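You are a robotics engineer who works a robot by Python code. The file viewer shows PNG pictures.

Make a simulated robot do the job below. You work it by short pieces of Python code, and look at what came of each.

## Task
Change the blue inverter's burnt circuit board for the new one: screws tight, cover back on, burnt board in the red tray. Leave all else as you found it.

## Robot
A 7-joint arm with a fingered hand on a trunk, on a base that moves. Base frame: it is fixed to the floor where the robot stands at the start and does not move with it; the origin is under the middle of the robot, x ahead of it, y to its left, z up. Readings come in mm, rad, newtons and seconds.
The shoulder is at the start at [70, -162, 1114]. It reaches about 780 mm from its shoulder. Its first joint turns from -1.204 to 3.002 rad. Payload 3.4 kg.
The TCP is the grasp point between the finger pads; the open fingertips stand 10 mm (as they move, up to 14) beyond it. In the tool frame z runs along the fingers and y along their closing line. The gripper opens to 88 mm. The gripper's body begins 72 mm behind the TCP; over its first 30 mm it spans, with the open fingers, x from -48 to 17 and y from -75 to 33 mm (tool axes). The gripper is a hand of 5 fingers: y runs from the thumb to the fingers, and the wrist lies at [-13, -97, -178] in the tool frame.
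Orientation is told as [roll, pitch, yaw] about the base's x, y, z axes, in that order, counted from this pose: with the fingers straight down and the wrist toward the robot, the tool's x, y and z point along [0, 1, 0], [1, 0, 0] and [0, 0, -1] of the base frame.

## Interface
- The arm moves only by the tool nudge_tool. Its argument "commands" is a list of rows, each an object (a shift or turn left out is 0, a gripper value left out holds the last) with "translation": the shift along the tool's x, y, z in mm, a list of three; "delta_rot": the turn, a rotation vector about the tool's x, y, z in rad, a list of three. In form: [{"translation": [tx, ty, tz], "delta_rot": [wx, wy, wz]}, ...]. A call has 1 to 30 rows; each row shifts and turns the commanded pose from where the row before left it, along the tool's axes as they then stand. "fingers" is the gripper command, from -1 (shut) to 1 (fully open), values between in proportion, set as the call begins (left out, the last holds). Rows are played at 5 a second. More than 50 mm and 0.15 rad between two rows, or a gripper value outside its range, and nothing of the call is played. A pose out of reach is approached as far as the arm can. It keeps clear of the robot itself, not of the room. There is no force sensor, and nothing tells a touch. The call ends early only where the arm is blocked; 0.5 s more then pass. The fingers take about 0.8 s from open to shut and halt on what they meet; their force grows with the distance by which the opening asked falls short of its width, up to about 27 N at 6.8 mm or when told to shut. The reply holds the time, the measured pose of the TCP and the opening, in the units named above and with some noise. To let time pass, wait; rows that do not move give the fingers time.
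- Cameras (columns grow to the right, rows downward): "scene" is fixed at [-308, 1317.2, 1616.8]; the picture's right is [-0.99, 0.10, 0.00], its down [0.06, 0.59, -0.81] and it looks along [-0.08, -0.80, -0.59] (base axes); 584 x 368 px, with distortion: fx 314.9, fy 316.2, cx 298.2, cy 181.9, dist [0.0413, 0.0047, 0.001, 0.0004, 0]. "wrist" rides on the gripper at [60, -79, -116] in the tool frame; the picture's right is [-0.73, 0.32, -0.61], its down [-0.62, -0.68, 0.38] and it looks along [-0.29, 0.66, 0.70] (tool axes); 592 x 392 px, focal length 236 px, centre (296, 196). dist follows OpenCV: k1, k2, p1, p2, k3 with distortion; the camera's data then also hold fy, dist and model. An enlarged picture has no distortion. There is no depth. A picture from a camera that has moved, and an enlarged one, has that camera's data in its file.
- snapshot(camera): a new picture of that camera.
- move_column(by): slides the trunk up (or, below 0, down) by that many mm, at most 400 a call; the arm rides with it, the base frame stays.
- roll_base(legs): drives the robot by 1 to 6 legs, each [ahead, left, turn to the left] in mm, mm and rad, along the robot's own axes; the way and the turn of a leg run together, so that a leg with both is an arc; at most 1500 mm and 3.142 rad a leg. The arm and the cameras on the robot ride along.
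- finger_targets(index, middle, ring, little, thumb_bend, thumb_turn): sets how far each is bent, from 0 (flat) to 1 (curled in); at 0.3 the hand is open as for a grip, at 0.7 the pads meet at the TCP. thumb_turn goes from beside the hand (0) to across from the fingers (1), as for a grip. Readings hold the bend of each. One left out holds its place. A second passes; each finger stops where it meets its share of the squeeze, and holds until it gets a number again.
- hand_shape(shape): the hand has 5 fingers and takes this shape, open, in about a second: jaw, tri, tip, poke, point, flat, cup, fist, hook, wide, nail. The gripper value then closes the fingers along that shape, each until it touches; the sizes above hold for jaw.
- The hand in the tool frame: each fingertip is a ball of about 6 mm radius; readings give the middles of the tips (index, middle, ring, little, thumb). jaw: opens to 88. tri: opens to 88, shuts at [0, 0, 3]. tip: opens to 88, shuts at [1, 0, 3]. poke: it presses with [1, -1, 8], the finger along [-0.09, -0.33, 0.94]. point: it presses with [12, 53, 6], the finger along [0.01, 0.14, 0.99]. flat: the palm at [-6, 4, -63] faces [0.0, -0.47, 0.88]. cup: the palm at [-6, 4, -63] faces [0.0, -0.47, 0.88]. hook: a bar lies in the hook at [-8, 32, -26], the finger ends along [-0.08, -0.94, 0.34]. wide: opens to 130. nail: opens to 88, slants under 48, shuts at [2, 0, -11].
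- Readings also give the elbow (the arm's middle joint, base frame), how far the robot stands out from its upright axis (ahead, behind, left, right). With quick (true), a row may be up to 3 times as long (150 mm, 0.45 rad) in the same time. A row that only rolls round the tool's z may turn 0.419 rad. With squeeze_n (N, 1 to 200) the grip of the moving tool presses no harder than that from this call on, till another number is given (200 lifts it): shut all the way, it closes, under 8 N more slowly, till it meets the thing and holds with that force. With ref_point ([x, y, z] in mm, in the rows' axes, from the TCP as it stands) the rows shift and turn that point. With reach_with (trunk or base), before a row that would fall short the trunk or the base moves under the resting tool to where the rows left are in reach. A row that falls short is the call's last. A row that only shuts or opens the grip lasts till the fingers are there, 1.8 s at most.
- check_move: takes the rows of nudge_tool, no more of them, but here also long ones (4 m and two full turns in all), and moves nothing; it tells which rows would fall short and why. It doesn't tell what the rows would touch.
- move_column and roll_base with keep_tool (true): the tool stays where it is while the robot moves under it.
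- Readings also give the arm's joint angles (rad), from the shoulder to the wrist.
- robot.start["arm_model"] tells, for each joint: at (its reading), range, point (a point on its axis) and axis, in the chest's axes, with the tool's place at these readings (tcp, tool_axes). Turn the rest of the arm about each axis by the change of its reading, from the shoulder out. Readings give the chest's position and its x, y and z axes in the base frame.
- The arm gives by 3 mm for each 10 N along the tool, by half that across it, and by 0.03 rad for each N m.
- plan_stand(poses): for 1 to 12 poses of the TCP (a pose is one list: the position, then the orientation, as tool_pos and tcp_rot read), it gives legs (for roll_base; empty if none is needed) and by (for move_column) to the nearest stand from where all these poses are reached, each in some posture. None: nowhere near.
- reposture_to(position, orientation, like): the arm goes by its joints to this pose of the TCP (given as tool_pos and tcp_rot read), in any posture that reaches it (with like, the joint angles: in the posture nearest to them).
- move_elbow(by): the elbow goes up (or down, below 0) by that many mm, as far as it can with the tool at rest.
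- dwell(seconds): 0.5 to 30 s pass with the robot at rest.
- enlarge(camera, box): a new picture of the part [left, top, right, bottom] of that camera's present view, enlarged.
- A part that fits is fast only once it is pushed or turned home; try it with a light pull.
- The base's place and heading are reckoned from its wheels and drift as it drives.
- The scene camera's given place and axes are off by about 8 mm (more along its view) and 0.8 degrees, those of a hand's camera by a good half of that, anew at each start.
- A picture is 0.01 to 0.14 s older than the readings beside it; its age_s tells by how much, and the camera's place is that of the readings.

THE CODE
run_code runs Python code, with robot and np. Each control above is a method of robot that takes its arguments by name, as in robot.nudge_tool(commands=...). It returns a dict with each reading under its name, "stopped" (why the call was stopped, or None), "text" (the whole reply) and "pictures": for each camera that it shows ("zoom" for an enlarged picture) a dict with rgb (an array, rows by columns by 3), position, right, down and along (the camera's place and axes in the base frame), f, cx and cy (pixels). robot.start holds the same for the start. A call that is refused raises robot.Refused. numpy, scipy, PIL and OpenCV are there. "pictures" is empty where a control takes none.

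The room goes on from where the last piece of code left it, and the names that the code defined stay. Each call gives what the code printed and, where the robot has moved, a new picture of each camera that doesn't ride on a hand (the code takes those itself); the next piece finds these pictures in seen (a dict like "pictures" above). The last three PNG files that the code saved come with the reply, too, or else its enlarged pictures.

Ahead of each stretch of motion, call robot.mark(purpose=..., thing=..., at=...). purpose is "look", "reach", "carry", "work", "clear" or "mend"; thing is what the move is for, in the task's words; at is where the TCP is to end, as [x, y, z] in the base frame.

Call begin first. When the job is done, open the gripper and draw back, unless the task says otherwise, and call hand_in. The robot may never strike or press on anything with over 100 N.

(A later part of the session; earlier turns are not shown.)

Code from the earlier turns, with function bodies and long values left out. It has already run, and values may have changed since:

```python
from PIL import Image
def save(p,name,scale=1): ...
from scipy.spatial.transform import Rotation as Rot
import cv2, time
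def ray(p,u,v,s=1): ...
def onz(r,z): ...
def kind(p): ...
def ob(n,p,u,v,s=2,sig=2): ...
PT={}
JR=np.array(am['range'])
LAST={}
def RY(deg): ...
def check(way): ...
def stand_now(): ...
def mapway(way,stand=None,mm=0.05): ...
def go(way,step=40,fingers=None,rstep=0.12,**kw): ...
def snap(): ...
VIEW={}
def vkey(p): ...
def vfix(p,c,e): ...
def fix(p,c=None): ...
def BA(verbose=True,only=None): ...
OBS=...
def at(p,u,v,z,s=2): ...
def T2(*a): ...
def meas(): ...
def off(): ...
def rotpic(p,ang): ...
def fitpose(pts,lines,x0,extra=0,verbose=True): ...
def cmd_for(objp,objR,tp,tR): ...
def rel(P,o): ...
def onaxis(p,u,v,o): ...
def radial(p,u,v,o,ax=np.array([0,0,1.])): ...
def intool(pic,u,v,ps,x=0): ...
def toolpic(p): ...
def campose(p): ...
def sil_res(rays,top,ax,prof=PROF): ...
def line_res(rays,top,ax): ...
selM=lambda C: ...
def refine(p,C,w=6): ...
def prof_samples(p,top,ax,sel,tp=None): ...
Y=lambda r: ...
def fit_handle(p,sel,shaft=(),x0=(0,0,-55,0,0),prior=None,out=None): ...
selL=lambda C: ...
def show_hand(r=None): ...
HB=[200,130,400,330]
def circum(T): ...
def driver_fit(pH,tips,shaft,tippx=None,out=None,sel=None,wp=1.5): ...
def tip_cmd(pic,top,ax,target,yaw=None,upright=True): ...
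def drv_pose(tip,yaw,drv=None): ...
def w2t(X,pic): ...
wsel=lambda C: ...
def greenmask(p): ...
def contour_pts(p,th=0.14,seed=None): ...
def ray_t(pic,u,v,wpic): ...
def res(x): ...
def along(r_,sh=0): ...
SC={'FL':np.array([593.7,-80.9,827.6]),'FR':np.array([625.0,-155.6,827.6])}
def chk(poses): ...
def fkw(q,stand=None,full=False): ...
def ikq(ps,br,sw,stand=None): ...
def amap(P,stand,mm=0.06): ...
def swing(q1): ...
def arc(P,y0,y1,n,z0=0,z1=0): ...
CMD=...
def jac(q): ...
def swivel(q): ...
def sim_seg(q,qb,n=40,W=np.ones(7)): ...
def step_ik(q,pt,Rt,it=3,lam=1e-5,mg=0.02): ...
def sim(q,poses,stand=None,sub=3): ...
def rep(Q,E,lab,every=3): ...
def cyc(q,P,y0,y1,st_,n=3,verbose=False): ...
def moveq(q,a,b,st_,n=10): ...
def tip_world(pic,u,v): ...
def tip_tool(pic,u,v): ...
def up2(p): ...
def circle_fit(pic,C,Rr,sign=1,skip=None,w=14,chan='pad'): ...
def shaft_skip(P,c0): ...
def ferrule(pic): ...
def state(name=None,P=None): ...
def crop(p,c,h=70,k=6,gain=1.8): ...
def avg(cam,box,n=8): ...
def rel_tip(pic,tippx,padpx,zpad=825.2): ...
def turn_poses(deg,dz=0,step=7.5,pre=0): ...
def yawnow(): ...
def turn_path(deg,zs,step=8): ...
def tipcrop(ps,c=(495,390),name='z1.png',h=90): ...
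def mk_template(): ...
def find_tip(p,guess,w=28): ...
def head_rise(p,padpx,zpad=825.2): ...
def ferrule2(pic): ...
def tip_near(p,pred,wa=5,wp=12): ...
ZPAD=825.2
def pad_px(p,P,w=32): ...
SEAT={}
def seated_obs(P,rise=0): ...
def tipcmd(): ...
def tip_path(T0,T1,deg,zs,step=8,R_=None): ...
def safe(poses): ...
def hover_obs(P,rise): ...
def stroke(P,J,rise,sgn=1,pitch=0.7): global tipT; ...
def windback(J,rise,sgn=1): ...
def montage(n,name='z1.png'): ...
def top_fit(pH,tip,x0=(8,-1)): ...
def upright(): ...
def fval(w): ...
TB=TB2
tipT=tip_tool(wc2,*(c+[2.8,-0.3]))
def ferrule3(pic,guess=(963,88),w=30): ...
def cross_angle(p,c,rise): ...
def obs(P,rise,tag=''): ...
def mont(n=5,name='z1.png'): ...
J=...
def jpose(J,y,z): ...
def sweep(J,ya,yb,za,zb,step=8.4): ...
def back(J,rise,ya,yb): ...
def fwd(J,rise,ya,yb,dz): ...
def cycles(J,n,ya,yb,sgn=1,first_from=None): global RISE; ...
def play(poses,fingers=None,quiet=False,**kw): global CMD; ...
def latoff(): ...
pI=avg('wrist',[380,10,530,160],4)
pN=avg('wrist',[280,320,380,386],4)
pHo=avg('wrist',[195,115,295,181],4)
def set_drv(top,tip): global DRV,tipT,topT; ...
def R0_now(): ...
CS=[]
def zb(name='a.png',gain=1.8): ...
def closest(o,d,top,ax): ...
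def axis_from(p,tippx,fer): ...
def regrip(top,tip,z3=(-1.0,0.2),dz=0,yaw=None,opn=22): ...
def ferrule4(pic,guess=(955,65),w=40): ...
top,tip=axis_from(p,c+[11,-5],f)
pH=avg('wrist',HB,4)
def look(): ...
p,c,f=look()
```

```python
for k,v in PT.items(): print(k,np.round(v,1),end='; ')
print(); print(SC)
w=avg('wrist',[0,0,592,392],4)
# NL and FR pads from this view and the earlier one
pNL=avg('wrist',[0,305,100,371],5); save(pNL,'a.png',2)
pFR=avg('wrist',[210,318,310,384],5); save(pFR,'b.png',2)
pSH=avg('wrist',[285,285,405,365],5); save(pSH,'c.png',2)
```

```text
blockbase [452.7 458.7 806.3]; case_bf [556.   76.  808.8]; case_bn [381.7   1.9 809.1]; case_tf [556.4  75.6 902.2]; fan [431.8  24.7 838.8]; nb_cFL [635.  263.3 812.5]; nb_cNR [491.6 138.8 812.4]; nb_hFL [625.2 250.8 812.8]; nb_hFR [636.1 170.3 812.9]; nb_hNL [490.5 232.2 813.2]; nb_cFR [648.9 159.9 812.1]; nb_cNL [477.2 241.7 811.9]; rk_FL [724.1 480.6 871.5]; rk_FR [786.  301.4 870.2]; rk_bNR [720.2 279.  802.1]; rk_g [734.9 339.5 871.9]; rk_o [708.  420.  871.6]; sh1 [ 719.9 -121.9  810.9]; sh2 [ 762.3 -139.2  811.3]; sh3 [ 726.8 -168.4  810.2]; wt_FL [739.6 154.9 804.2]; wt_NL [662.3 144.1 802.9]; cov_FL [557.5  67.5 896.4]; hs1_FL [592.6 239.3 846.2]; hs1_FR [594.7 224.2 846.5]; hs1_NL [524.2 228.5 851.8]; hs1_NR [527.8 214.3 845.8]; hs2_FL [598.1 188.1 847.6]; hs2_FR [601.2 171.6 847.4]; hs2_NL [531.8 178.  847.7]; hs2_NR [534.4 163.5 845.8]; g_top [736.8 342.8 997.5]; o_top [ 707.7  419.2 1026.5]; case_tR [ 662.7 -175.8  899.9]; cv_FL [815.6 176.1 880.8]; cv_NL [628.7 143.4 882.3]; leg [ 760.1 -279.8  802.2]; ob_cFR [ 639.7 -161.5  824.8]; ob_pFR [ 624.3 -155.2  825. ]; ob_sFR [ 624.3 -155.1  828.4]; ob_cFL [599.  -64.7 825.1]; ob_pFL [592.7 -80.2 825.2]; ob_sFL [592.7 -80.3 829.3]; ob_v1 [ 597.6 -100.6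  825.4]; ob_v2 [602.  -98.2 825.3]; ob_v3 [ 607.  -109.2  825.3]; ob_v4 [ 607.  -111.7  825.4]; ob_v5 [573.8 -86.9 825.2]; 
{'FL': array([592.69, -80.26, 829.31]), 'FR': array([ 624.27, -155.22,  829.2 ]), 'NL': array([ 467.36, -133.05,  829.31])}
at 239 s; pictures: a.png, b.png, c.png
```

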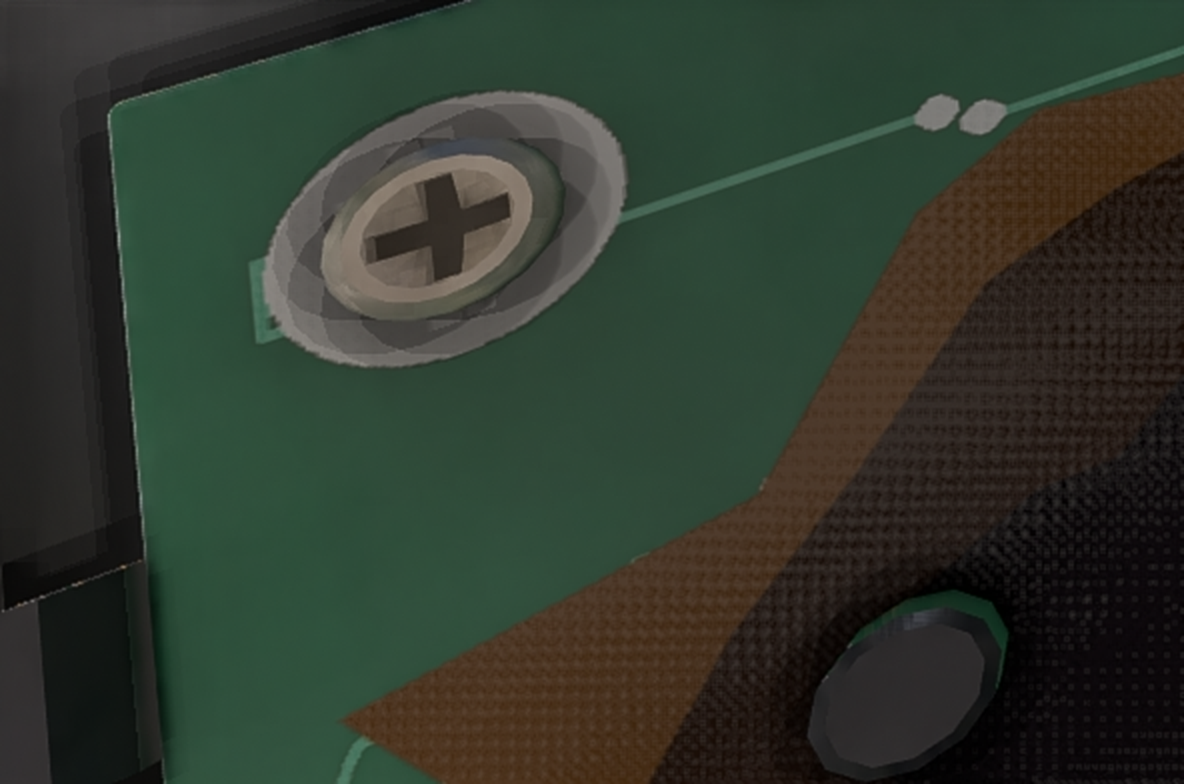

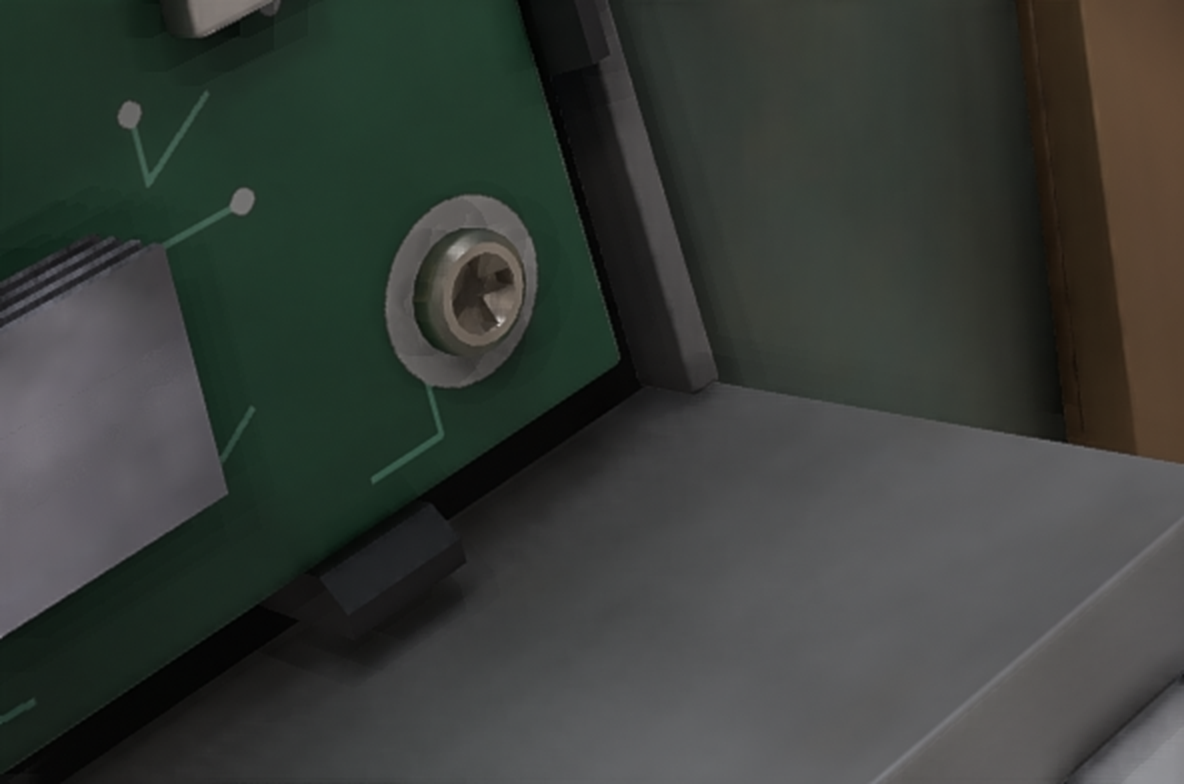

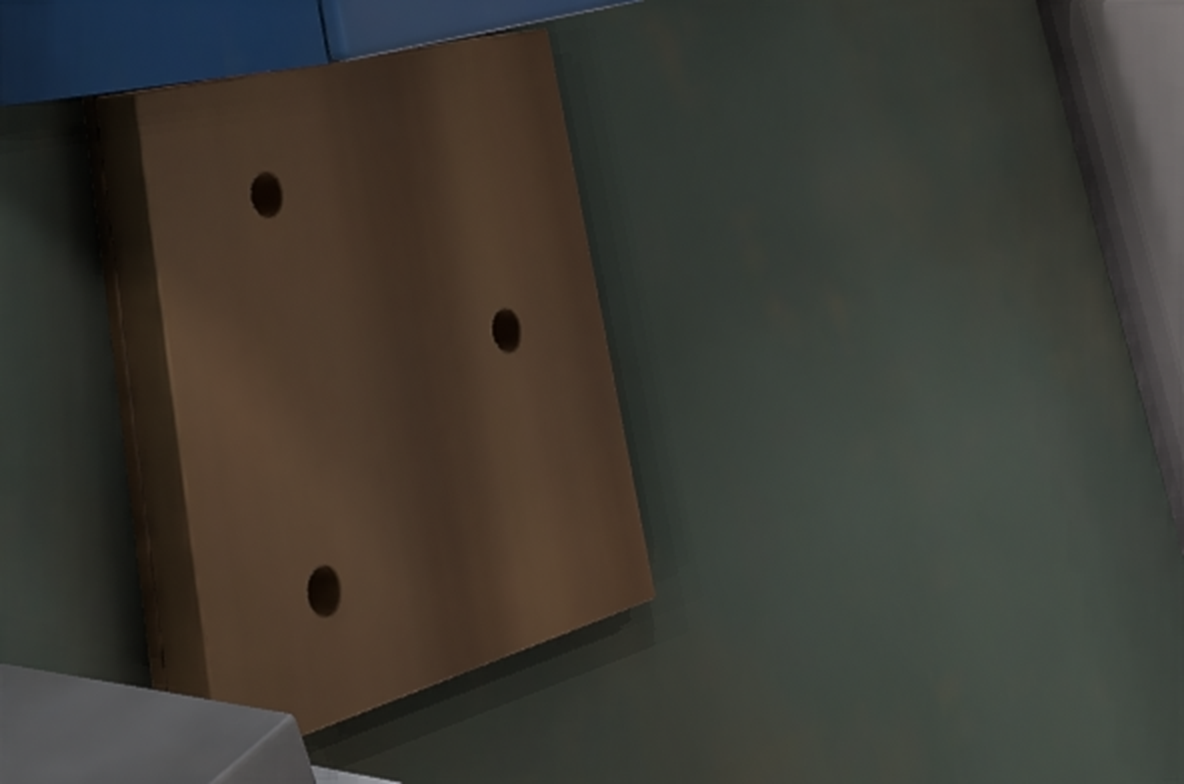

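```python
ob('ob_pNL',pNL,445,229,sig=3); ob('ob_pNL',pN,552,371,sig=2)
ob('ob_pFR',pFR,462,291); ob('ob_pFL',p,*c)
ob('sh1',pSH,267,194); ob('sh2',pSH,507,330); ob('sh3',pSH,324,591); ob('sh2',pHo,583,524)
ob('ob_cNL',pNL,108,103,sig=3); ob('ob_cNL',pN,589,589,sig=3); ob('ob_cFR',pFR,621,360,sig=3)
BA(verbose=False,only=['ob_','sh'])
print(at(pNL,445,229,ZPAD),at(pN,552,371,ZPAD))
# hole diameter
print(np.linalg.norm(at(pSH,267,171,810.5)-at(pSH,267,217,810.5)),np.linalg.norm(at(pSH,251,194,810.5)-at(pSH,283,194,810.5)))
```

```text
scene [ 2.73 -2.27 28.06] [-0.29  0.65  0.09] wrist [ 3.45  5.04 -9.77] [-0.15 -0.63 -0.09] sd [0.8  0.79 1.31] [0.11 0.13 0.11]
ob_cFL [597.63 -65.1  824.48] [0.6, 1.4, 0.5]
ob_cFR [ 638.62 -162.44  824.46] [0.6, 0.4, 0.3, 1.6, 0.5]
ob_cNL [ 438.35 -126.57  768.35] [0.4, 0.7]
ob_pFL [591.35 -80.74 824.28] [0.2, 0.6, 0.1, 0.6]
ob_pFR [ 623.05 -156.16  824.61] [0.7, 1.2, 0.7, 0.7, 0.1]
ob_pNL [ 457.75 -134.98  768.91] [1.3, 1.4]
ob_sFL [591.28 -80.74 828.71] [0.3, 0.7, 0.6]
ob_sFR [ 623.07 -156.01  828.11] [1.0, 0.9, 0.4]
ob_v1 [ 596.22 -101.23  824.8 ] [0.2, 0.4, 0.1]
ob_v2 [600.66 -98.84 824.68] [0.3, 0.3, 0.5]
ob_v3 [ 605.65 -109.83  824.73] [0.3, 0.5, 0.5]
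ob_v4 [ 605.72 -112.38  824.75] [0.4, 0.9, 0.1]
ob_v5 [572.23 -87.47 824.55] [0.1, 0.0, 0.1]
sh1 [ 717.43 -121.32  811.76] [0.2, 0.1, 0.1]
sh2 [ 757.88 -138.48  813.45] [2.0, 2.0, 1.6, 2.5]
sh3 [ 723.83 -167.07  811.56] [0.3, 0.3, 0.1]
[ 464.98 -134.43  825.2 ] [ 482.54 -103.92  825.2 ]
5.651182838733977 5.614259339365112
at 239 s; pictures: none, as the robot has not moved
```

```python
for q in (pN,pHo,pNL,pFR): print(kind(q),{k:(np.round(v,3) if k!='rgb' else v.shape) for k,v in q.items() if v is not None and k!='model'})
print(onz(ray(pN,552,371,2),ZPAD),onz(ray(pNL,445,229,2),ZPAD))
print(VIEW.get(vkey(pN)),VIEW.get(vkey(pNL)))
```

```text
wrist {'position': array([ 583.6,    4.6, 1074.7]), 'right': array([-0.49, -0.72,  0.49]), 'down': array([-0.85,  0.27, -0.45]), 'along': array([ 0.19, -0.64, -0.74]), 'f': np.float64(1397.3), 'cx': np.float64(94.7), 'cy': np.float64(-733.4), 'age_s': np.float64(0.032), 'rgb': (392, 592, 3)}
wrist {'position': array([ 583.6,    4.6, 1074.7]), 'right': array([-0.49, -0.72,  0.49]), 'down': array([-0.85,  0.27, -0.45]), 'along': array([ 0.19, -0.64, -0.74]), 'f': np.float64(1397.3), 'cx': np.float64(597.9), 'cy': np.float64(480.2), 'age_s': np.float64(0.032), 'rgb': (392, 592, 3)}
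wrist {'position': array([ 498.7, -124. , 1068.3]), 'right': array([ 0.8 , -0.03,  0.6 ]), 'down': array([ 0.25, -0.89, -0.38]), 'along': array([ 0.55,  0.45, -0.7 ]), 'f': np.float64(1397.3), 'cx': np.float64(1752.3), 'cy': np.float64(-644.6), 'age_s': np.float64(0.021), 'rgb': (392, 592, 3)}
wrist {'position': array([ 498.7, -124. , 1068.3]), 'right': array([ 0.8 , -0.03,  0.6 ]), 'down': array([ 0.25, -0.89, -0.38]), 'along': array([ 0.55,  0.45, -0.7 ]), 'f': np.float64(1397.3), 'cx': np.float64(509.1), 'cy': np.float64(-721.6), 'age_s': np.float64(0.021), 'rgb': (392, 592, 3)}
[ 472.75 -136.75  825.2 ] [ 469.02 -124.14  825.2 ]
[25.2  36.89 15.44  0.   -0.    0.  ] [ 0.41  0.25 -1.3   0.    0.    0.  ]
at 239 s; pictures: none, as the robot has not moved
```

```python
print(onz(ray(pHo,583,524,2),811))
for i,o in enumerate(OBS):
    if o[0]=='sh2' and o[1] is pHo: OBS[i]=('sh3',)+o[1:]
VIEW.pop(vkey(pN)); PT['ob_pNL']=np.array([467,-133,825.]); PT['ob_cNL']=np.array([452,-127,825.])
BA(verbose=False,only=['ob_','sh','rk','nb'])
print(VIEW.get(vkey(pN)),VIEW.get(vkey(pNL)))
```

```text
[ 728.27 -172.2   811.  ]
scene [ 4.04  0.72 26.05] [-0.22  0.62  0.12] wrist [ 3.26  4.49 -7.86] [-0.22 -0.55 -0.12] sd [0.78 0.73 1.19] [0.1  0.13 0.1 ]
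nb_cFL [634.55 263.78 812.67] [0.8, 1.0, 0.6, 0.2, 0.7, 0.1, 0.4]
nb_cFR [648.46 160.36 812.24] [0.9, 0.3, 0.5]
nb_cNL [476.74 242.18 812.13] [0.6, 0.5, 0.1]
nb_cNR [491.05 139.27 812.63] [1.1, 1.4, 1.3, 0.5, 0.6]
nb_hFL [624.7  251.24 813.  ] [0.2, 0.8, 0.4, 0.2, 0.5, 0.5, 0.5, 0.2]
nb_hFR [635.6  170.68 813.08] [0.7, 0.7, 0.2, 0.5, 0.3]
nb_hNL [489.98 232.73 813.44] [0.3, 0.4, 0.6, 0.1, 0.5]
ob_cFL [598.46 -64.59 825.18] [0.7, 1.3, 0.5]
ob_cFR [ 639.22 -161.46  825.05] [0.6, 0.2, 0.2, 1.6, 0.2]
ob_cNL [ 450.18 -126.54  824.37] [0.1, 0.1]
ob_pFL [592.13 -80.08 825.25] [0.2, 0.2, 0.1, 0.5]
ob_pFR [ 623.74 -155.21  825.17] [0.7, 0.9, 0.5, 0.7, 0.2]
ob_pNL [ 465.78 -133.2   824.95] [0.3, 0.3]
ob_sFL [592.15 -80.12 829.39] [0.3, 0.8, 0.5]
ob_sFR [ 623.73 -155.02  828.61] [1.1, 1.0, 0.6]
ob_v1 [ 597.06 -100.5   825.49] [0.2, 0.4, 0.1]
ob_v2 [601.47 -98.12 825.37] [0.3, 0.3, 0.5]
ob_v3 [ 606.42 -109.06  825.41] [0.3, 0.4, 0.4]
ob_v4 [ 606.5  -111.59  825.43] [0.4, 0.8, 0.1]
ob_v5 [573.21 -86.8  825.25] [0.0, 0.0, 0.1]
rk_FL [723.82 481.14 871.62] [0.3, 0.2]
rk_FR [785.67 301.82 870.29] [0.2, 0.6, 0.0]
rk_bNR [719.79 279.5  802.21] [0.9, 0.5, 0.4, 0.3, 0.5, 0.2]
rk_g [734.63 339.99 872.02] [0.4, 0.4, 0.5, 0.3]
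rk_o [707.66 420.52 871.71] [0.3, 0.4, 1.0]
sh1 [ 718.47 -120.61  812.07] [0.1, 0.1, 0.0]
sh2 [ 760.91 -137.99  812.46] [0.2, 0.3, 0.1]
sh3 [ 724.61 -166.39  812.12] [0.4, 0.5, 0.2, 0.3]
[ 1.27  0.11 -0.15  0.   -0.    0.  ] [ 0.06  0.21  0.04  0.    0.   -0.  ]
at 239 s; pictures: none, as the robot has not moved
```

```python
SC['FL']=np.r_[PT['ob_pFL'][:2],829.3]; SC['FR']=np.r_[PT['ob_pFR'][:2],829.3]; SC['NL']=np.r_[PT['ob_pNL'][:2],829.3]
t=tip_near(p,np.array([421,324.]),wa=8); print(t)
top,tip=axis_from(p,(421,324),f); set_drv(top,tip)
print(rel_tip(p,(421,324),c), tipcmd())
q0=LAST['joint angles']
T0=tipcmd(); T1=np.r_[SC['FR'][:2],850]
ys=np.arange(63,-101,-8.); way=[drv_pose(np.r_[(T0+(T1-T0)*min(1,k/14))[:2],850],y) for k,y in enumerate(ys)]
Q,E=sim(q0,way); rep(Q,E,ys,2)
ys=np.arange(-84,131,8.); way2=[drv_pose(np.r_[SC['FR'][:2],826],y) for y in ys]
Q2,E2=sim(Q[np.argmin(abs(np.arange(63,-101,-8.)+84))],way2); print(); rep(Q2,E2,ys,2)
print(JR)
```

```text
[427.65 335.17]
tip [ -6.39   5.22 120.77] top [ -0.67  -1.75 -69.02] z3 [-2.84  0.9 ] t 182.2
[ 2.35 -0.75  5.31] [590.8  -80.32 836.09]
    63 [ 1.94  2.22 -2.31  1.44 -1.02  0.74  1.62] sw -103 m 0.25 dq 1.49 e 910.8
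    47 [ 2.3   1.26 -1.9   0.28 -0.45  1.08 -1.18] sw  -70 m 0.24 dq 0.56 e 406.1
    31 [ 2.5   0.72 -2.03  1.32 -0.65 -0.06 -0.67] sw -102 m 0.46 dq 1.30 e 435.0
    15 [ 2.58 -0.08 -2.1   0.93  0.31  0.29 -0.99] sw -146 m 0.32 dq 1.10 e 381.2
    -1 [ 0.53 -0.35 -2.49  1.06 -0.26 -0.76 -2.26] sw  -72 m 0.05 dq 1.14 e 367.3
   -17 [-0.84 -0.25 -1.98  0.23 -0.88  1.13 -2.55] sw   51 m 0.15 dq 0.65 e 1108.6
   -33 [-0.43 -0.25 -0.92  0.32 -0.2   0.16 -2.34] sw   84 m 0.15 dq 1.38 e 1197.4
   -49 [ 0.76  0.06 -0.13  0.68 -0.56  0.15 -1.14] sw   -8 m 0.46 dq 0.76 e 1157.2
   -65 [ 1.1   1.12  0.68  0.42 -0.41  1.   -0.23] sw   14 m 0.39 dq 1.56 e 791.0
   -81 [ 1.62  0.39 -1.24  0.33 -0.6   0.96 -1.35] sw  -71 m 0.30 dq 0.35 e 368.1
   -97 [ 0.99 -0.09 -1.89  0.21 -0.17  1.19 -1.24] sw -100 m 0.17 dq 0.00 e 361.3

   -84 [ 1.98  0.07 -1.53  0.22  0.24  1.14 -1.7 ] sw  -87 m 0.18 dq 0.51 e 711.8
   -68 [ 0.62 -0.04 -2.13  0.3  -0.36  1.1  -1.58] sw -108 m 0.27 dq 1.32 e 397.7
   -52 [-0.85 -0.22 -1.44  0.36 -0.8   0.89 -2.52] sw   79 m 0.18 dq 1.11 e 1135.6
   -36 [-0.03 -0.23 -2.25  0.21  0.01  1.16 -2.68] sw  -19 m 0.17 dq 0.46 e 937.2
   -20 [-0.78 -0.19 -2.27  0.28 -0.53  1.1  -2.41] sw   35 m 0.21 dq 1.06 e 1018.6
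    -4 [-0.02 -0.26 -0.86  0.19 -0.31  0.33 -2.69] sw -149 m 0.14 dq 1.13 e 953.5
    12 [ 0.63  0.13  0.32  0.61 -0.62  0.12 -1.96] sw    6 m 0.53 dq 1.21 e 1080.0
    28 [ 2.25  2.    1.92  0.26 -1.34  0.57 -2.41] sw  145 m 0.23 dq 0.60 e 814.2
    44 [ 2.79  2.43  1.45  0.16 -2.09 -0.17 -1.73] sw  -38 m 0.12 dq 1.42 e 605.3
    60 [ 1.13  2.44 -0.26  0.51 -2.18 -0.48  0.29] sw  -35 m 0.13 dq 0.71 e 702.8
    76 [ 1.09  1.74  0.58  0.92 -1.87 -0.27 -0.47] sw    7 m 0.83 dq 0.17 e 784.1
    92 [ 0.07  2.03  0.32  0.55 -1.6  -0.79  1.22] sw  -75 m 0.51 dq 0.79 e 841.0
   108 [-0.78  2.37  0.67  0.21 -1.52 -1.1   2.47] sw -112 m 0.18 dq 0.93 e 775.9
   124 [-0.78  1.81  0.05  0.67 -0.44 -0.95  2.47] sw -133 m 0.37 dq 0.00 e 1010.2
[[-1.15  2.97]
 [-0.4   2.57]
 [-2.57  2.57]
 [ 0.03  2.51]
 [-2.86  2.86]
 [-1.41  1.41]
 [-3.    3.  ]]
at 239 s; pictures: none, as the robot has not moved
```

```python
T0=np.array(robot.start['arm_model']['tcp'],float)
import types
G=dict(globals())
for n in ['fk','jac','step_ik','swivel','ik_all','rodr']:
    fn=globals()[n]; G[n]=types.FunctionType(fn.__code__,G,n,fn.__defaults__); globals()[n]=G[n]
qn=LAST['joint angles']; print(fkw(qn)[0],meas()[0])
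Ta=tipcmd(); Tb=np.r_[SC['FR'][:2],850]
ys=np.arange(63,-101,-8.); way=[drv_pose(np.r_[(Ta+(Tb-Ta)*min(1,k/14))[:2],850],y) for k,y in enumerate(ys)]
Q,E=sim(qn,way); rep(Q,E,ys,2)
qs=Q[np.argmin(abs(ys+84))]
ys=np.arange(-84,131,8.); way2=[drv_pose(np.r_[SC['FR'][:2],826],y) for y in ys]
Q2,E2=sim(qs,way2); print(); rep(Q2,E2,ys,2)
```

```text
[586.02 -81.79 953.77] [586.2 -81.6 952.4]
    63 [ 1.16  1.97 -1.92  1.76 -0.68  0.44  1.89] sw -128 m 0.60 dq 0.12 e 0.0
    47 [ 1.    1.99 -1.86  1.83 -0.67  0.21  2.13] sw -134 m 0.58 dq 0.13 e 0.0
    31 [ 0.71  1.98 -1.72  1.9  -0.58 -0.05  2.33] sw -144 m 0.58 dq 0.14 e 0.0
    15 [ 0.45  1.98 -1.57  1.96 -0.34 -0.27  2.4 ] sw -151 m 0.56 dq 0.14 e 0.0
    -1 [ 0.29  1.98 -1.44  2.   -0.07 -0.44  2.43] sw -154 m 0.52 dq 0.14 e 0.0
   -17 [ 0.2   1.97 -1.34  2.01  0.21 -0.58  2.45] sw -154 m 0.50 dq 0.14 e 0.0
   -33 [ 0.15  1.95 -1.24  1.99  0.49 -0.71  2.46] sw -151 m 0.52 dq 0.13 e 0.0
   -49 [ 0.13  1.91 -1.16  1.94  0.75 -0.84  2.48] sw -148 m 0.53 dq 0.11 e 0.0
   -65 [ 0.14  1.86 -1.07  1.89  0.96 -1.01  2.52] sw -141 m 0.40 dq 0.09 e 0.0
   -81 [ 0.16  1.8  -1.    1.8   1.14 -1.18  2.6 ] sw -135 m 0.23 dq 0.08 e 0.0
   -97 [ 0.19  1.73 -0.94  1.69  1.28 -1.33  2.69] sw -129 m 0.08 dq 0.00 e 0.0

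   -84 [ 0.16  1.72 -0.99  1.74  1.12 -1.2   2.63] sw -133 m 0.21 dq 0.08 e 0.0
   -68 [ 0.12  1.78 -1.05  1.83  0.95 -1.04  2.56] sw -140 m 0.37 dq 0.10 e 0.0
   -52 [ 0.09  1.83 -1.13  1.89  0.74 -0.87  2.52] sw -146 m 0.48 dq 0.12 e 0.0
   -36 [ 0.09  1.88 -1.22  1.91  0.48 -0.7   2.51] sw -153 m 0.49 dq 0.15 e 0.0
   -20 [ 0.14  1.9  -1.34  1.89  0.17 -0.54  2.54] sw -157 m 0.46 dq 0.18 e 0.0
    -4 [ 0.28  1.91 -1.5   1.84 -0.2  -0.38  2.6 ] sw -158 m 0.40 dq 0.21 e 0.0
    12 [ 0.6   1.91 -1.74  1.76 -0.64 -0.18  2.69] sw -152 m 0.31 dq 0.32 e 0.0
    28 [ 1.27  1.99 -2.11  1.65 -0.95  0.18  2.55] sw -132 m 0.45 dq 0.21 e 0.0
    44 [ 1.61  2.05 -2.21  1.52 -0.91  0.51  2.16] sw -118 m 0.35 dq 0.17 e 0.0
    60 [ 1.77  2.03 -2.27  1.37 -0.86  0.78  1.84] sw -112 m 0.30 dq 0.14 e 0.0
    76 [ 1.89  1.96 -2.34  1.22 -0.82  1.01  1.56] sw -110 m 0.23 dq 0.13 e 0.0
    92 [ 2.    1.87 -2.47  1.08 -0.78  1.2   1.29] sw -112 m 0.09 dq 0.21 e 0.0
   108 [ 1.71  1.65 -2.54  0.94 -0.43  1.27  0.9 ] sw -135 m 0.02 dq 0.14 e 0.0
   124 [ 1.55  1.52 -2.55  0.84 -0.36  1.38  0.64] sw -145 m 0.02 dq 0.00 e 0.0
at 239 s; pictures: none, as the robot has not moved
```

```python
sS=avg('scene',[10,55,140,140],8); save(sS,'a.png',2)
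print(np.round(fkw(Q2[22],full=True)[2]))
```

```text
[[ 186.   72. 1298.]
 [ 234.   26. 1298.]
 [ 280.  -54. 1287.]
 [ 409. -225. 1247.]
 [ 486. -251. 1211.]
 [ 642. -246. 1128.]
 [ 640. -214. 1083.]]
at 239 s; pictures: a.png
```

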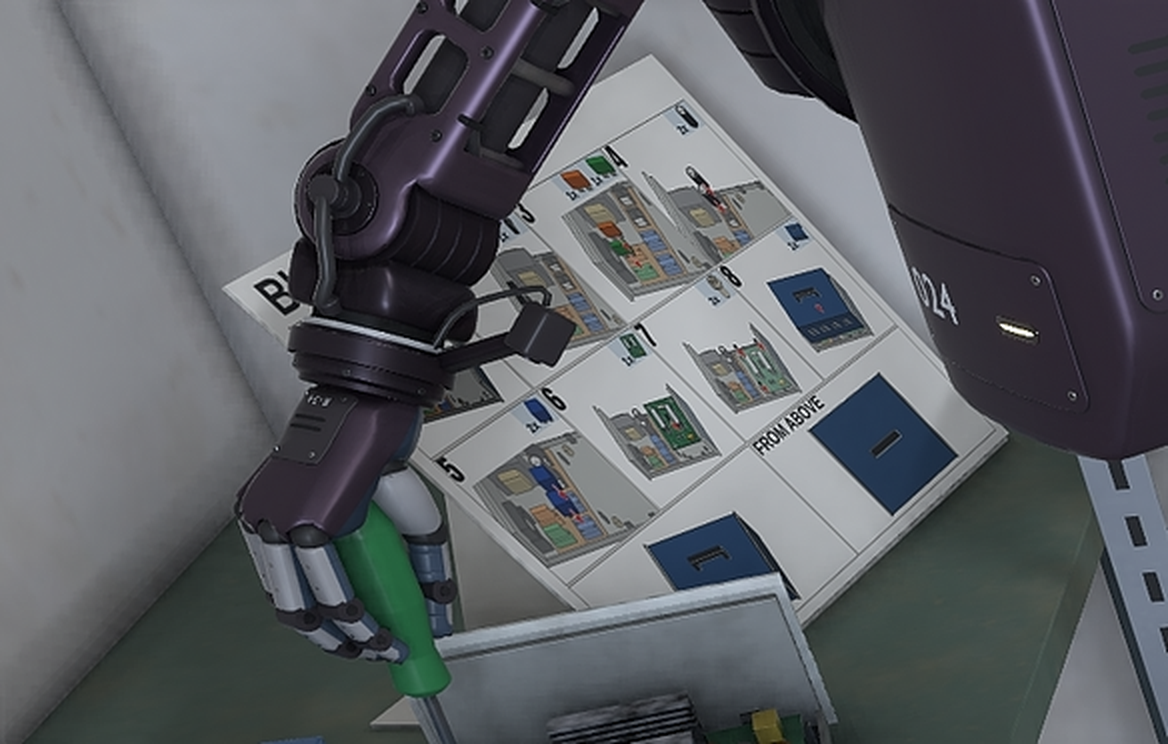

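```python
A_=T2((sS,652,54),(pI,956,292)); B_=T2((sS,452,468),(pI,250,598)); C_=T2((sS,555,400),(pI,435,606)); D_=T2((sS,277,293),(pI,512,50))
print(A_,B_,C_,D_)
pts=np.array([x[0] if isinstance(x,tuple) else x for x in (A_,B_,C_,D_)]); c0=pts.mean(0); nn=np.linalg.svd(pts-c0)[2][2]; print(nn)
for px in [(223,289),(652,54),(1008,435),(580,610),(805,625)]:
    o,d=ray(fix(sS),*px,2); print(px,o+d*((c0-o)@nn)/(d@nn))
```

```text
(array([ 667.64, -690.28, 1064.51]), [0.9, 0.9]) (array([ 652.66, -282.37,  956.73]), [0.3, 0.3]) (array([ 640.64, -381.15,  955.47]), [0.3, 0.3]) (array([ 706.26, -295.95, 1052.07]), [1.8, 1.8])
[-0.86  0.1   0.5 ]
(223, 289) [ 716.65 -270.39 1064.97]
(652, 54) [ 668.1  -690.18 1065.25]
(1008, 435) [ 520.04 -672.13  805.25]
(580, 610) [ 608.55 -263.79  876.48]
(805, 625) [ 553.33 -382.36  804.68]
at 239 s; pictures: none, as the robot has not moved
```

```python
YA,YB=-90,100
Ta=tipcmd(); Tb=np.r_[SC['FR'][:2]-[1.5,0],839.]
n=19; ps=[]
for k in range(1,n+1):
    u=k/n; h=np.clip((u-0.12)/0.7,0,1); h=h*h*(3-2*h)
    z=np.interp(u,[0,0.12,0.25,0.8,1],[Ta[2],848,853,850,Tb[2]])
    ps.append(drv_pose(np.r_[(Ta+(Tb-Ta)*h)[:2],z],63+(YA-63)*u))
robot.mark(purpose='reach',thing='far right screw',at=[float(x) for x in ps[-1][0]])
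safe(ps); play(ps)
J=dict(P=SC['FR'])
TB=[190,230,290,296]
p=avg('wrist',TB,4); save(p,'a.png',2); print(LAST['joint angles'],LAST['fingertips'])
```

```text
t 243.0 errz -5.5[0.279, 1.717, -1.068, 1.724, 1.173, -1.257, 2.662] [[4.2, 10.0, 3.0], [-9.6, 11.9, 3.3], [-22.9, 6.1, 0.2], [-35.4, 8.2, -10.3], [0.7, -14.7, 1.9]]
at 243 s; pictures: scene, a.png
```

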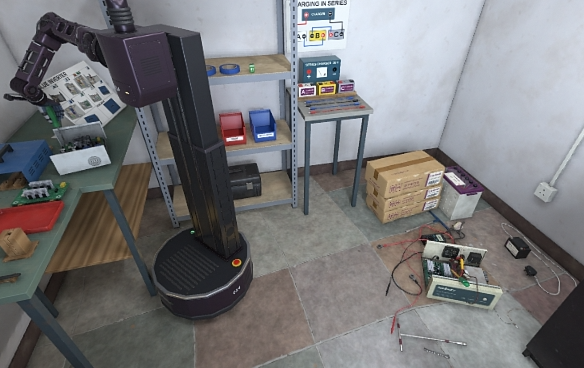

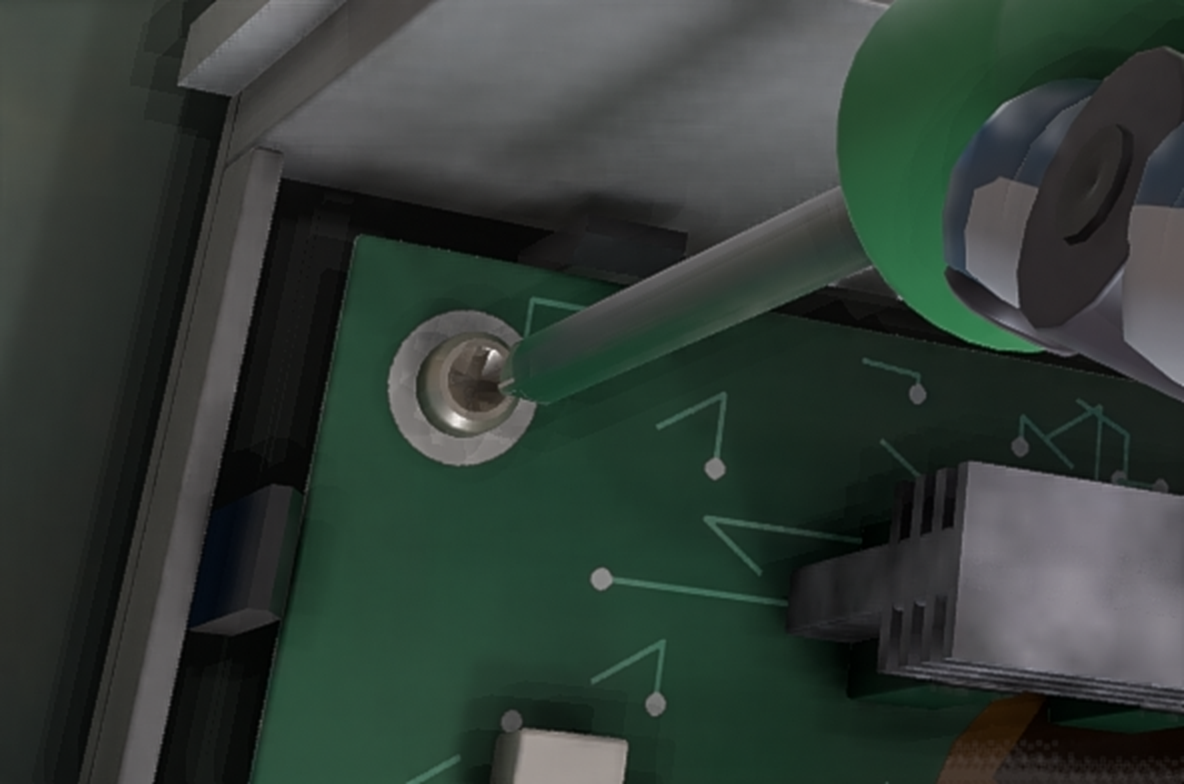

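```python
def shaft_end(p,guess,w=22,ret=False):
    a=cv2.GaussianBlur(up2(p),(0,0),1.0); a=np.sqrt(np.maximum(a,0))*12
    u=np.array([0.914,-0.406]); v=np.array([0.406,0.914]); Rr=30.5
    Ls=np.arange(5,150,4.); P1=np.array([u*l-v*(Rr+l*0.036) for l in Ls]); P2=np.array([u*l+v*(Rr+l*0.036) for l in Ls])
    th=np.radians(np.r_[np.arange(-80,-15,5.),np.arange(25,85,5.)]); Na=np.array([-u*np.cos(t)+v*np.sin(t) for t in th]); Pa=Na*Rr
    parts=[(P1,np.tile(v,(len(Ls),1)),1),(P2,np.tile(v,(len(Ls),1)),1),(Pa,Na,1.5)]
    def score(O):
        s=0
        for P,N,wt in parts:
            X=(O[:,None,:]+P[None]).astype(np.float32); N=N.astype(np.float32); g=lambda Y: cv2.remap(a,Y[...,0],Y[...,1],cv2.INTER_LINEAR)
            s=s+wt*np.sqrt(np.minimum(np.linalg.norm(g(X+1.5*N)-g(X-1.5*N),axis=2),30)).mean(1)
        return s
    g_=np.arange(-w,w+1,1.); O=np.array(guess,float)+np.array([(x,y) for x in g_ for y in g_]); o=O[score(O).argmax()]
    g_=np.arange(-1,1.01,.25); O=o+np.array([(x,y) for x in g_ for y in g_]); o=O[score(O).argmax()]
    return (o,np.vstack([P1,P2,Pa])+o) if ret else o
e,pts=shaft_end(p,(541,369),ret=True); c,_,_=pad_px(p,J['P'],w=45); f=ferrule4(p,guess=(1030,135))
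print(e,c,f)
im=np.clip(up2(p)*1.8,0,255).astype(np.uint8)[290:480,380:720]; im=cv2.resize(im,None,fx=3.4,fy=3.4,interpolation=cv2.INTER_CUBIC)
for x,y in pts: cv2.circle(im,(int((x-380+.5)*3.4),int((y-290+.5)*3.4)),1,(255,255,0),-1)
Image.fromarray(im).save('a.png')
print(rel_tip(p,(498,387),c)); axis_from(p,(498,387),f); print(tipcmd(),meas()[0]+meas()[1]@tipT,at(p,*c,ZPAD),head_rise(p,c,ZPAD),cross_angle(p,c,0))
```

```text
[528.   369.25] [464.42 387.67] [1032.5  144.5]
[-0.52  1.41  9.58]
tip [ -7.82   5.63 120.24] top [ -1.28  -2.63 -69.47] z3 [-3.78  0.52] t 182.0
[ 622.24 -155.21  838.94] [ 625.03 -153.61  833.46] [ 623.39 -155.58  825.2 ] (np.float64(1.7000000000000033), np.float32(46.274708)) 19.0019194688954
at 243 s; pictures: a.png
```

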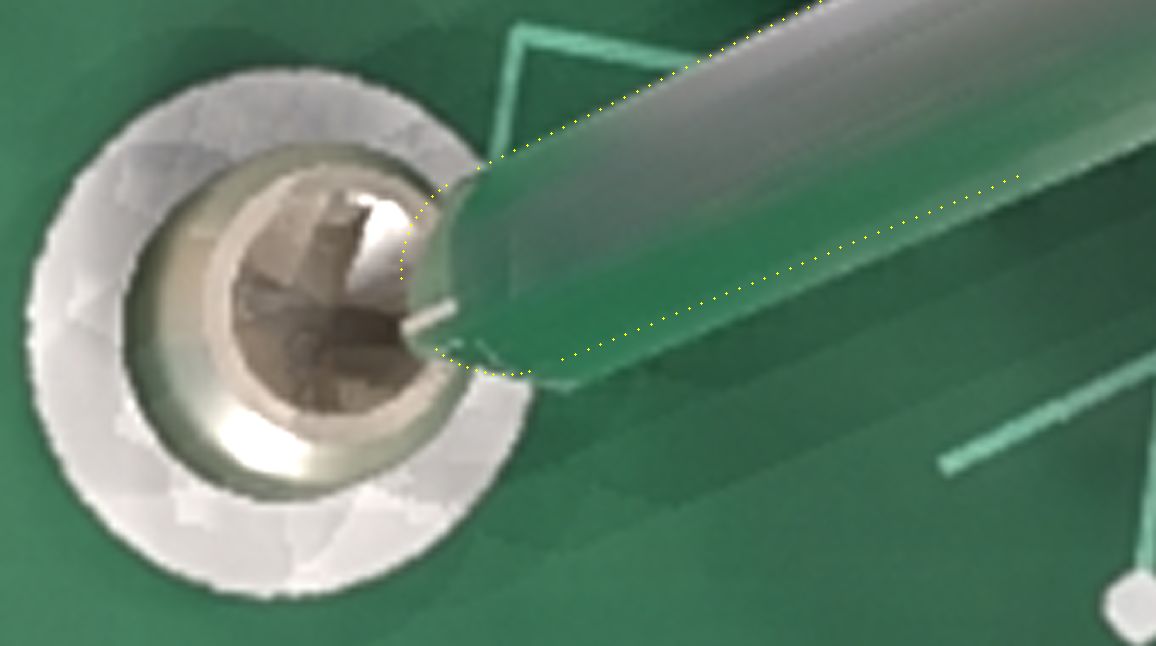

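```python
def shaft_end(p,guess,w=22,ret=False):
    a=cv2.GaussianBlur(up2(p),(0,0),1.0); a=np.sqrt(np.maximum(a,0))*12
    u=np.array([0.914,-0.406]); v=np.array([0.406,0.914]); Rr=33.0
    Ls=np.arange(8,150,4.); P1=np.array([u*l-v*(Rr+l*0.034) for l in Ls]); P2=np.array([u*l+v*(Rr+l*0.034) for l in Ls])
    th=np.radians(np.r_[np.arange(-80,-15,5.),np.arange(25,85,5.)]); Na=np.array([-u*np.cos(t)+v*np.sin(t) for t in th]); Pa=Na*Rr
    parts=[(P1,np.tile(v,(len(Ls),1)),1),(P2,np.tile(v,(len(Ls),1)),1),(Pa,Na,1.2)]
    def score(O):
        s=0
        for P,N,wt in parts:
            X=(O[:,None,:]+P[None]).astype(np.float32); N=N.astype(np.float32); g=lambda Y: cv2.remap(a,Y[...,0],Y[...,1],cv2.INTER_LINEAR)
            s=s+wt*np.sqrt(np.minimum(np.linalg.norm(g(X+1.5*N)-g(X-1.5*N),axis=2),30)).mean(1)
        return s
    g_=np.arange(-w,w+1,1.); O=np.array(guess,float)+np.array([(x,y) for x in g_ for y in g_]); o=O[score(O).argmax()]
    g_=np.arange(-1,1.01,.25); O=o+np.array([(x,y) for x in g_ for y in g_]); o=O[score(O).argmax()]
    return (o,np.vstack([P1,P2,Pa])+o) if ret else o
print(shaft_end(p,(541,369)))
top,tip=axis_from(p,(498,387),f); r_=rel_tip(p,(498,387),c); set_drv(top,tip)
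FREE=dict(tip=np.array([498,387.]),fer=f.copy())
Tc=tipcmd(); print(Tc)
J=dict(P=SC['FR'],T0=np.r_[Tc[:2]-r_[:2],821.3],dend=np.zeros(3),y0=YA,y1=YB,R0=R0_now(),lift=9.3)
ps=[jpose(J,YA,14),jpose(J,YA,10),jpose(J,YA,7),jpose(J,YA,3),jpose(J,YA,0)]
robot.mark(purpose='work',thing='far right screw',at=[float(x) for x in ps[-1][0]])
safe(ps); play(ps)
FG=f.copy()
def look(rise=0,tag='',show=True):
    global FG
    p=avg('wrist',TB,4); c,_,_=pad_px(p,J['P'],w=45); f=ferrule4(p,guess=FG,w=25); FG=f; hr=head_rise(p,c,ZPAD)[0]-1.8
    print(f' {tag} yaw {yawnow():.0f} pad',c,'fer',f,'rise %.2f'%hr,'cross %.0f'%cross_angle(p,c,rise),[LAST['fingertips'][i][:2] for i in (0,1,4)]); CS.append(crop(p,c,h=80,k=3.6))
    SEAT.update(pic=p,pad=c,fer=f,hr=hr); return p,c,f
CS=[]; p,c,f=look(); Image.fromarray(crop(p,c,h=100,k=7)).save('a.png'); print(shaft_end(p,c+[45,-18]))
```

```text
[536.75 369.25]
tip [ -7.82   5.63 120.24] top [ -1.28  -2.63 -69.47] z3 [-3.78  0.52] t 182.0
[ 620.78 -155.63  839.41]
 t 244.5 errz 4.7  yaw -90 pad [467.24 418.47] fer [1035.    154.75] rise 0.10 cross 11 [[4.0, 9.2], [-9.6, 10.6], [0.7, -14.7]]
[533.24 385.22]
at 244 s; pictures: scene, a.png
```

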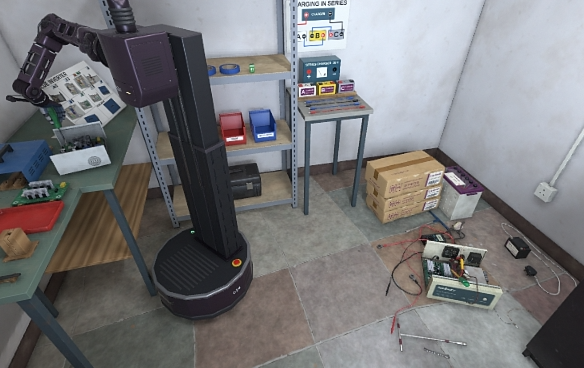

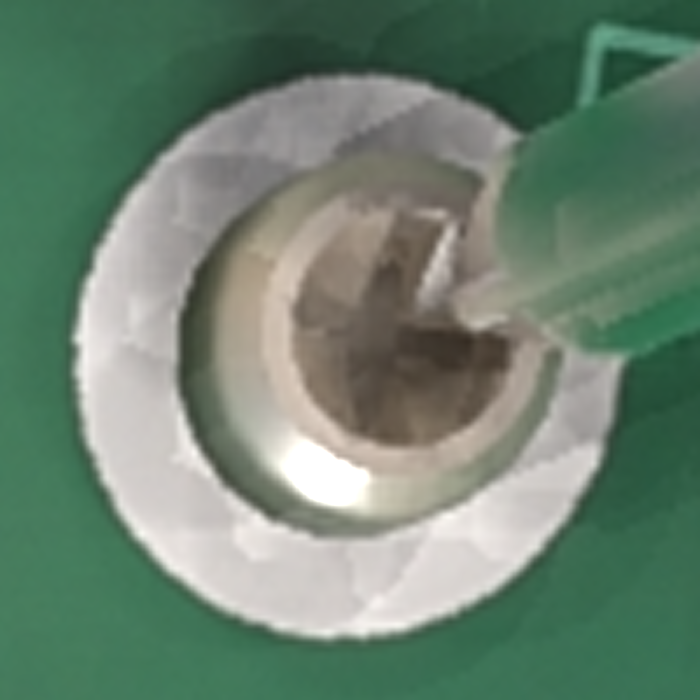

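```python
TOFF=np.array([498,387.])-np.array([536.75,369.25])
e=shaft_end(p,c+[60,-30]); print(e+TOFF)
print('nominal tip',rel_tip(p,FREE['tip'],c),'actual',rel_tip(p,e+TOFF,c))
print(tipcmd(),meas()[0]+meas()[1]@tipT,at(p,*c,ZPAD),LAST['chest position'],np.degrees(Rot.from_matrix(meas()[1]@CMD[1].T).as_rotvec()))
```

```text
[494.49 402.97]
nominal tip [-1.1  -4.03 -0.96] actual [-1.64 -2.79 -1.25]
[ 621.31 -157.04  821.3 ] [ 622.06 -157.71  826.  ] [ 625.88 -154.48  825.2 ] [65.3, 90.8, 1300.0] [ 0.09 -0.77  0.2 ]
at 244 s; pictures: none, as the robot has not moved
```

```python
J['T0']=J['T0']+[0.4,2.6,0]
ps=[jpose(J,YA,1.5),jpose(J,YA,0)]+sweep(J,YA,YA+50,0,0); safe(ps); play(ps)
p,c,f=look(); mont(2)
def hoff(p,c,rise=0):
    """hand's nominal tip minus screw axis, for a seated bit"""
    return (at(p,*FREE['tip'],ZPAD+0.8+rise)-at(p,*c,ZPAD))[:2]
print(hoff(p,c), shaft_end(p,c+[45,-18])+TOFF)
```

```text
t 246.4 errz 5.0  yaw -40 pad [479.58 409.28] fer [1043.25  146.75] rise -0.10 cross 67 [[4.0, 9.2], [-9.6, 10.6], [0.7, -14.7]]
[ 1.56 -1.61] [507.33 394.28]
at 246 s; pictures: scene, z1.png
```

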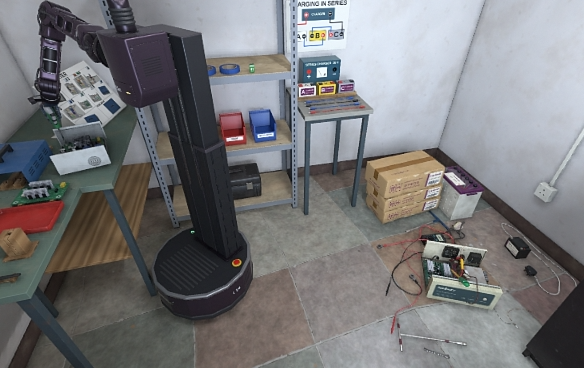

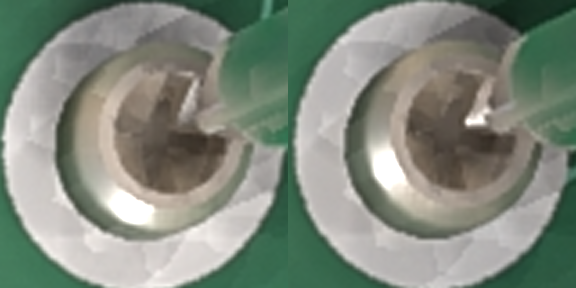

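```python
J['T0']=J['T0']+[-1.5,1.6,0]
ps=sweep(J,YA+50,80,0,0.2); safe(ps); play(ps)
p,c,f=look(0.3); mont(3); save(p,'a.png',2)
print(hoff(p,c), shaft_end(p,c+[55,-25])-c, LAST['joint angles'],tipcmd(),meas()[0]+meas()[1]@tipT)
```

```text
t 249.8 errz 2.6  yaw 80 pad [465.96 411.6 ] fer [1042.    149.75] rise -0.40 cross 11 [[4.1, 9.4], [-9.6, 10.6], [0.9, -14.4]]
[1.67 2.81] [ 75.75 -29.75] [1.878, 1.934, -2.356, 1.196, -0.782, 1.04, 1.48] [ 620.21 -152.84  821.5 ] [ 623.79 -151.07  824.2 ]
at 250 s; pictures: scene, z1.png, a.png
```

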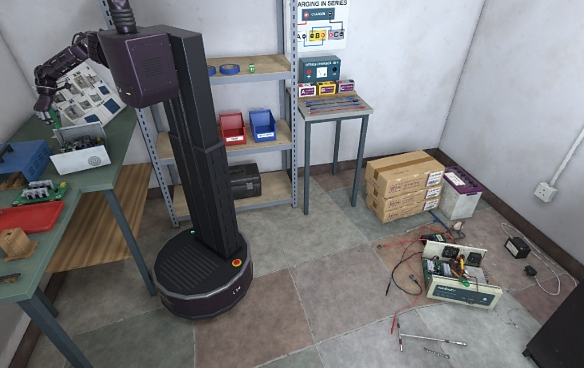

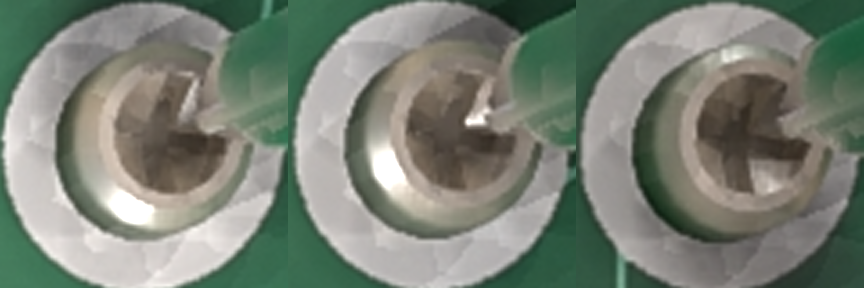

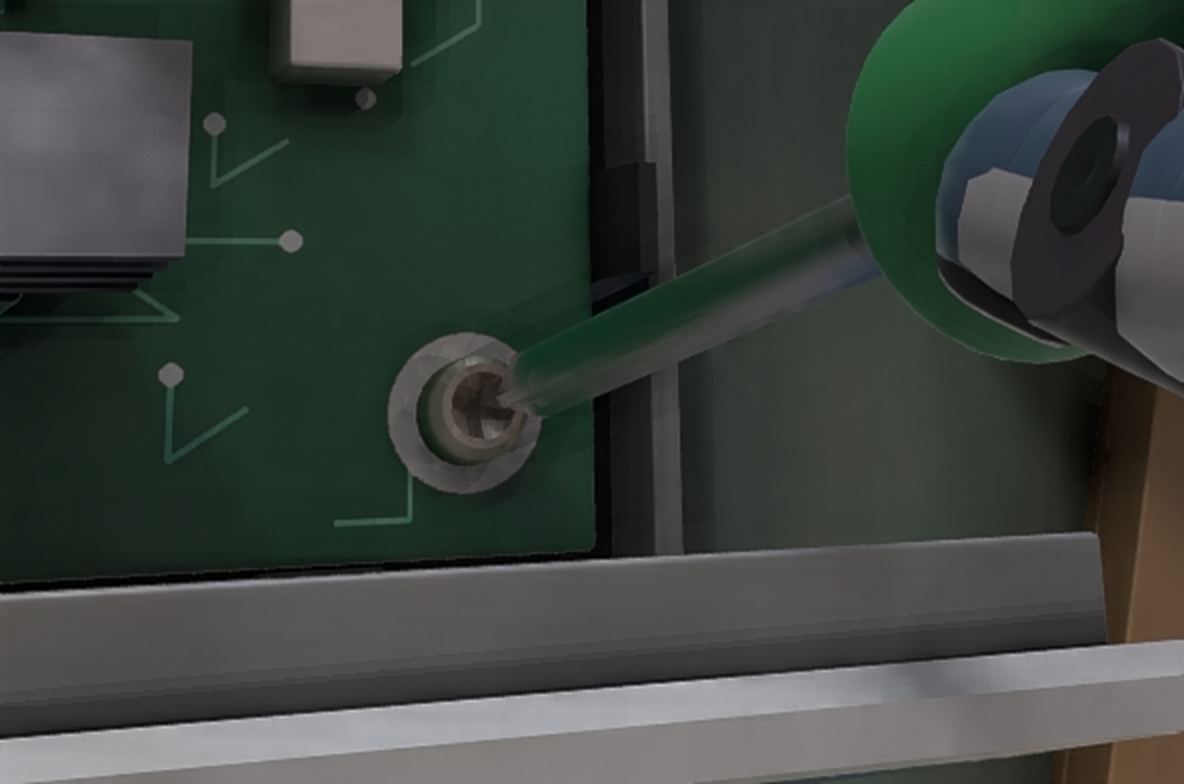

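```python
J['lift']=11.0
J['T0']=J['T0']+[-0.3,-1.2,0]
ps=[jpose(J,80,6),jpose(J,80,0.3+J['lift'])]+sweep(J,80,35,0.3+J['lift'],0.3+J['lift']); safe(ps); play(ps)
p,c,f=look(0.3); mont(4); save(p,'a.png',2)
e=shaft_end(p,FREE['tip']-TOFF); print(rel_tip(p,e+TOFF,c), e+TOFF, LAST['joint angles'],tipcmd(),meas()[0]+meas()[1]@tipT)
```

```text
t 251.8 errz -5.3  yaw 35 pad [492.3  389.19] fer [1048.5   141.25] rise -0.05 cross 6 [[3.6, 8.7], [-9.7, 11.8], [0.9, -14.4]]
[ 1.6  -0.7   2.38] [521.   384.75] [1.443, 2.033, -2.168, 1.6, -0.911, 0.328, 2.344] [ 619.91 -154.04  832.6 ] [ 622.46 -153.14  827.34]
at 252 s; pictures: scene, z1.png, a.png
```

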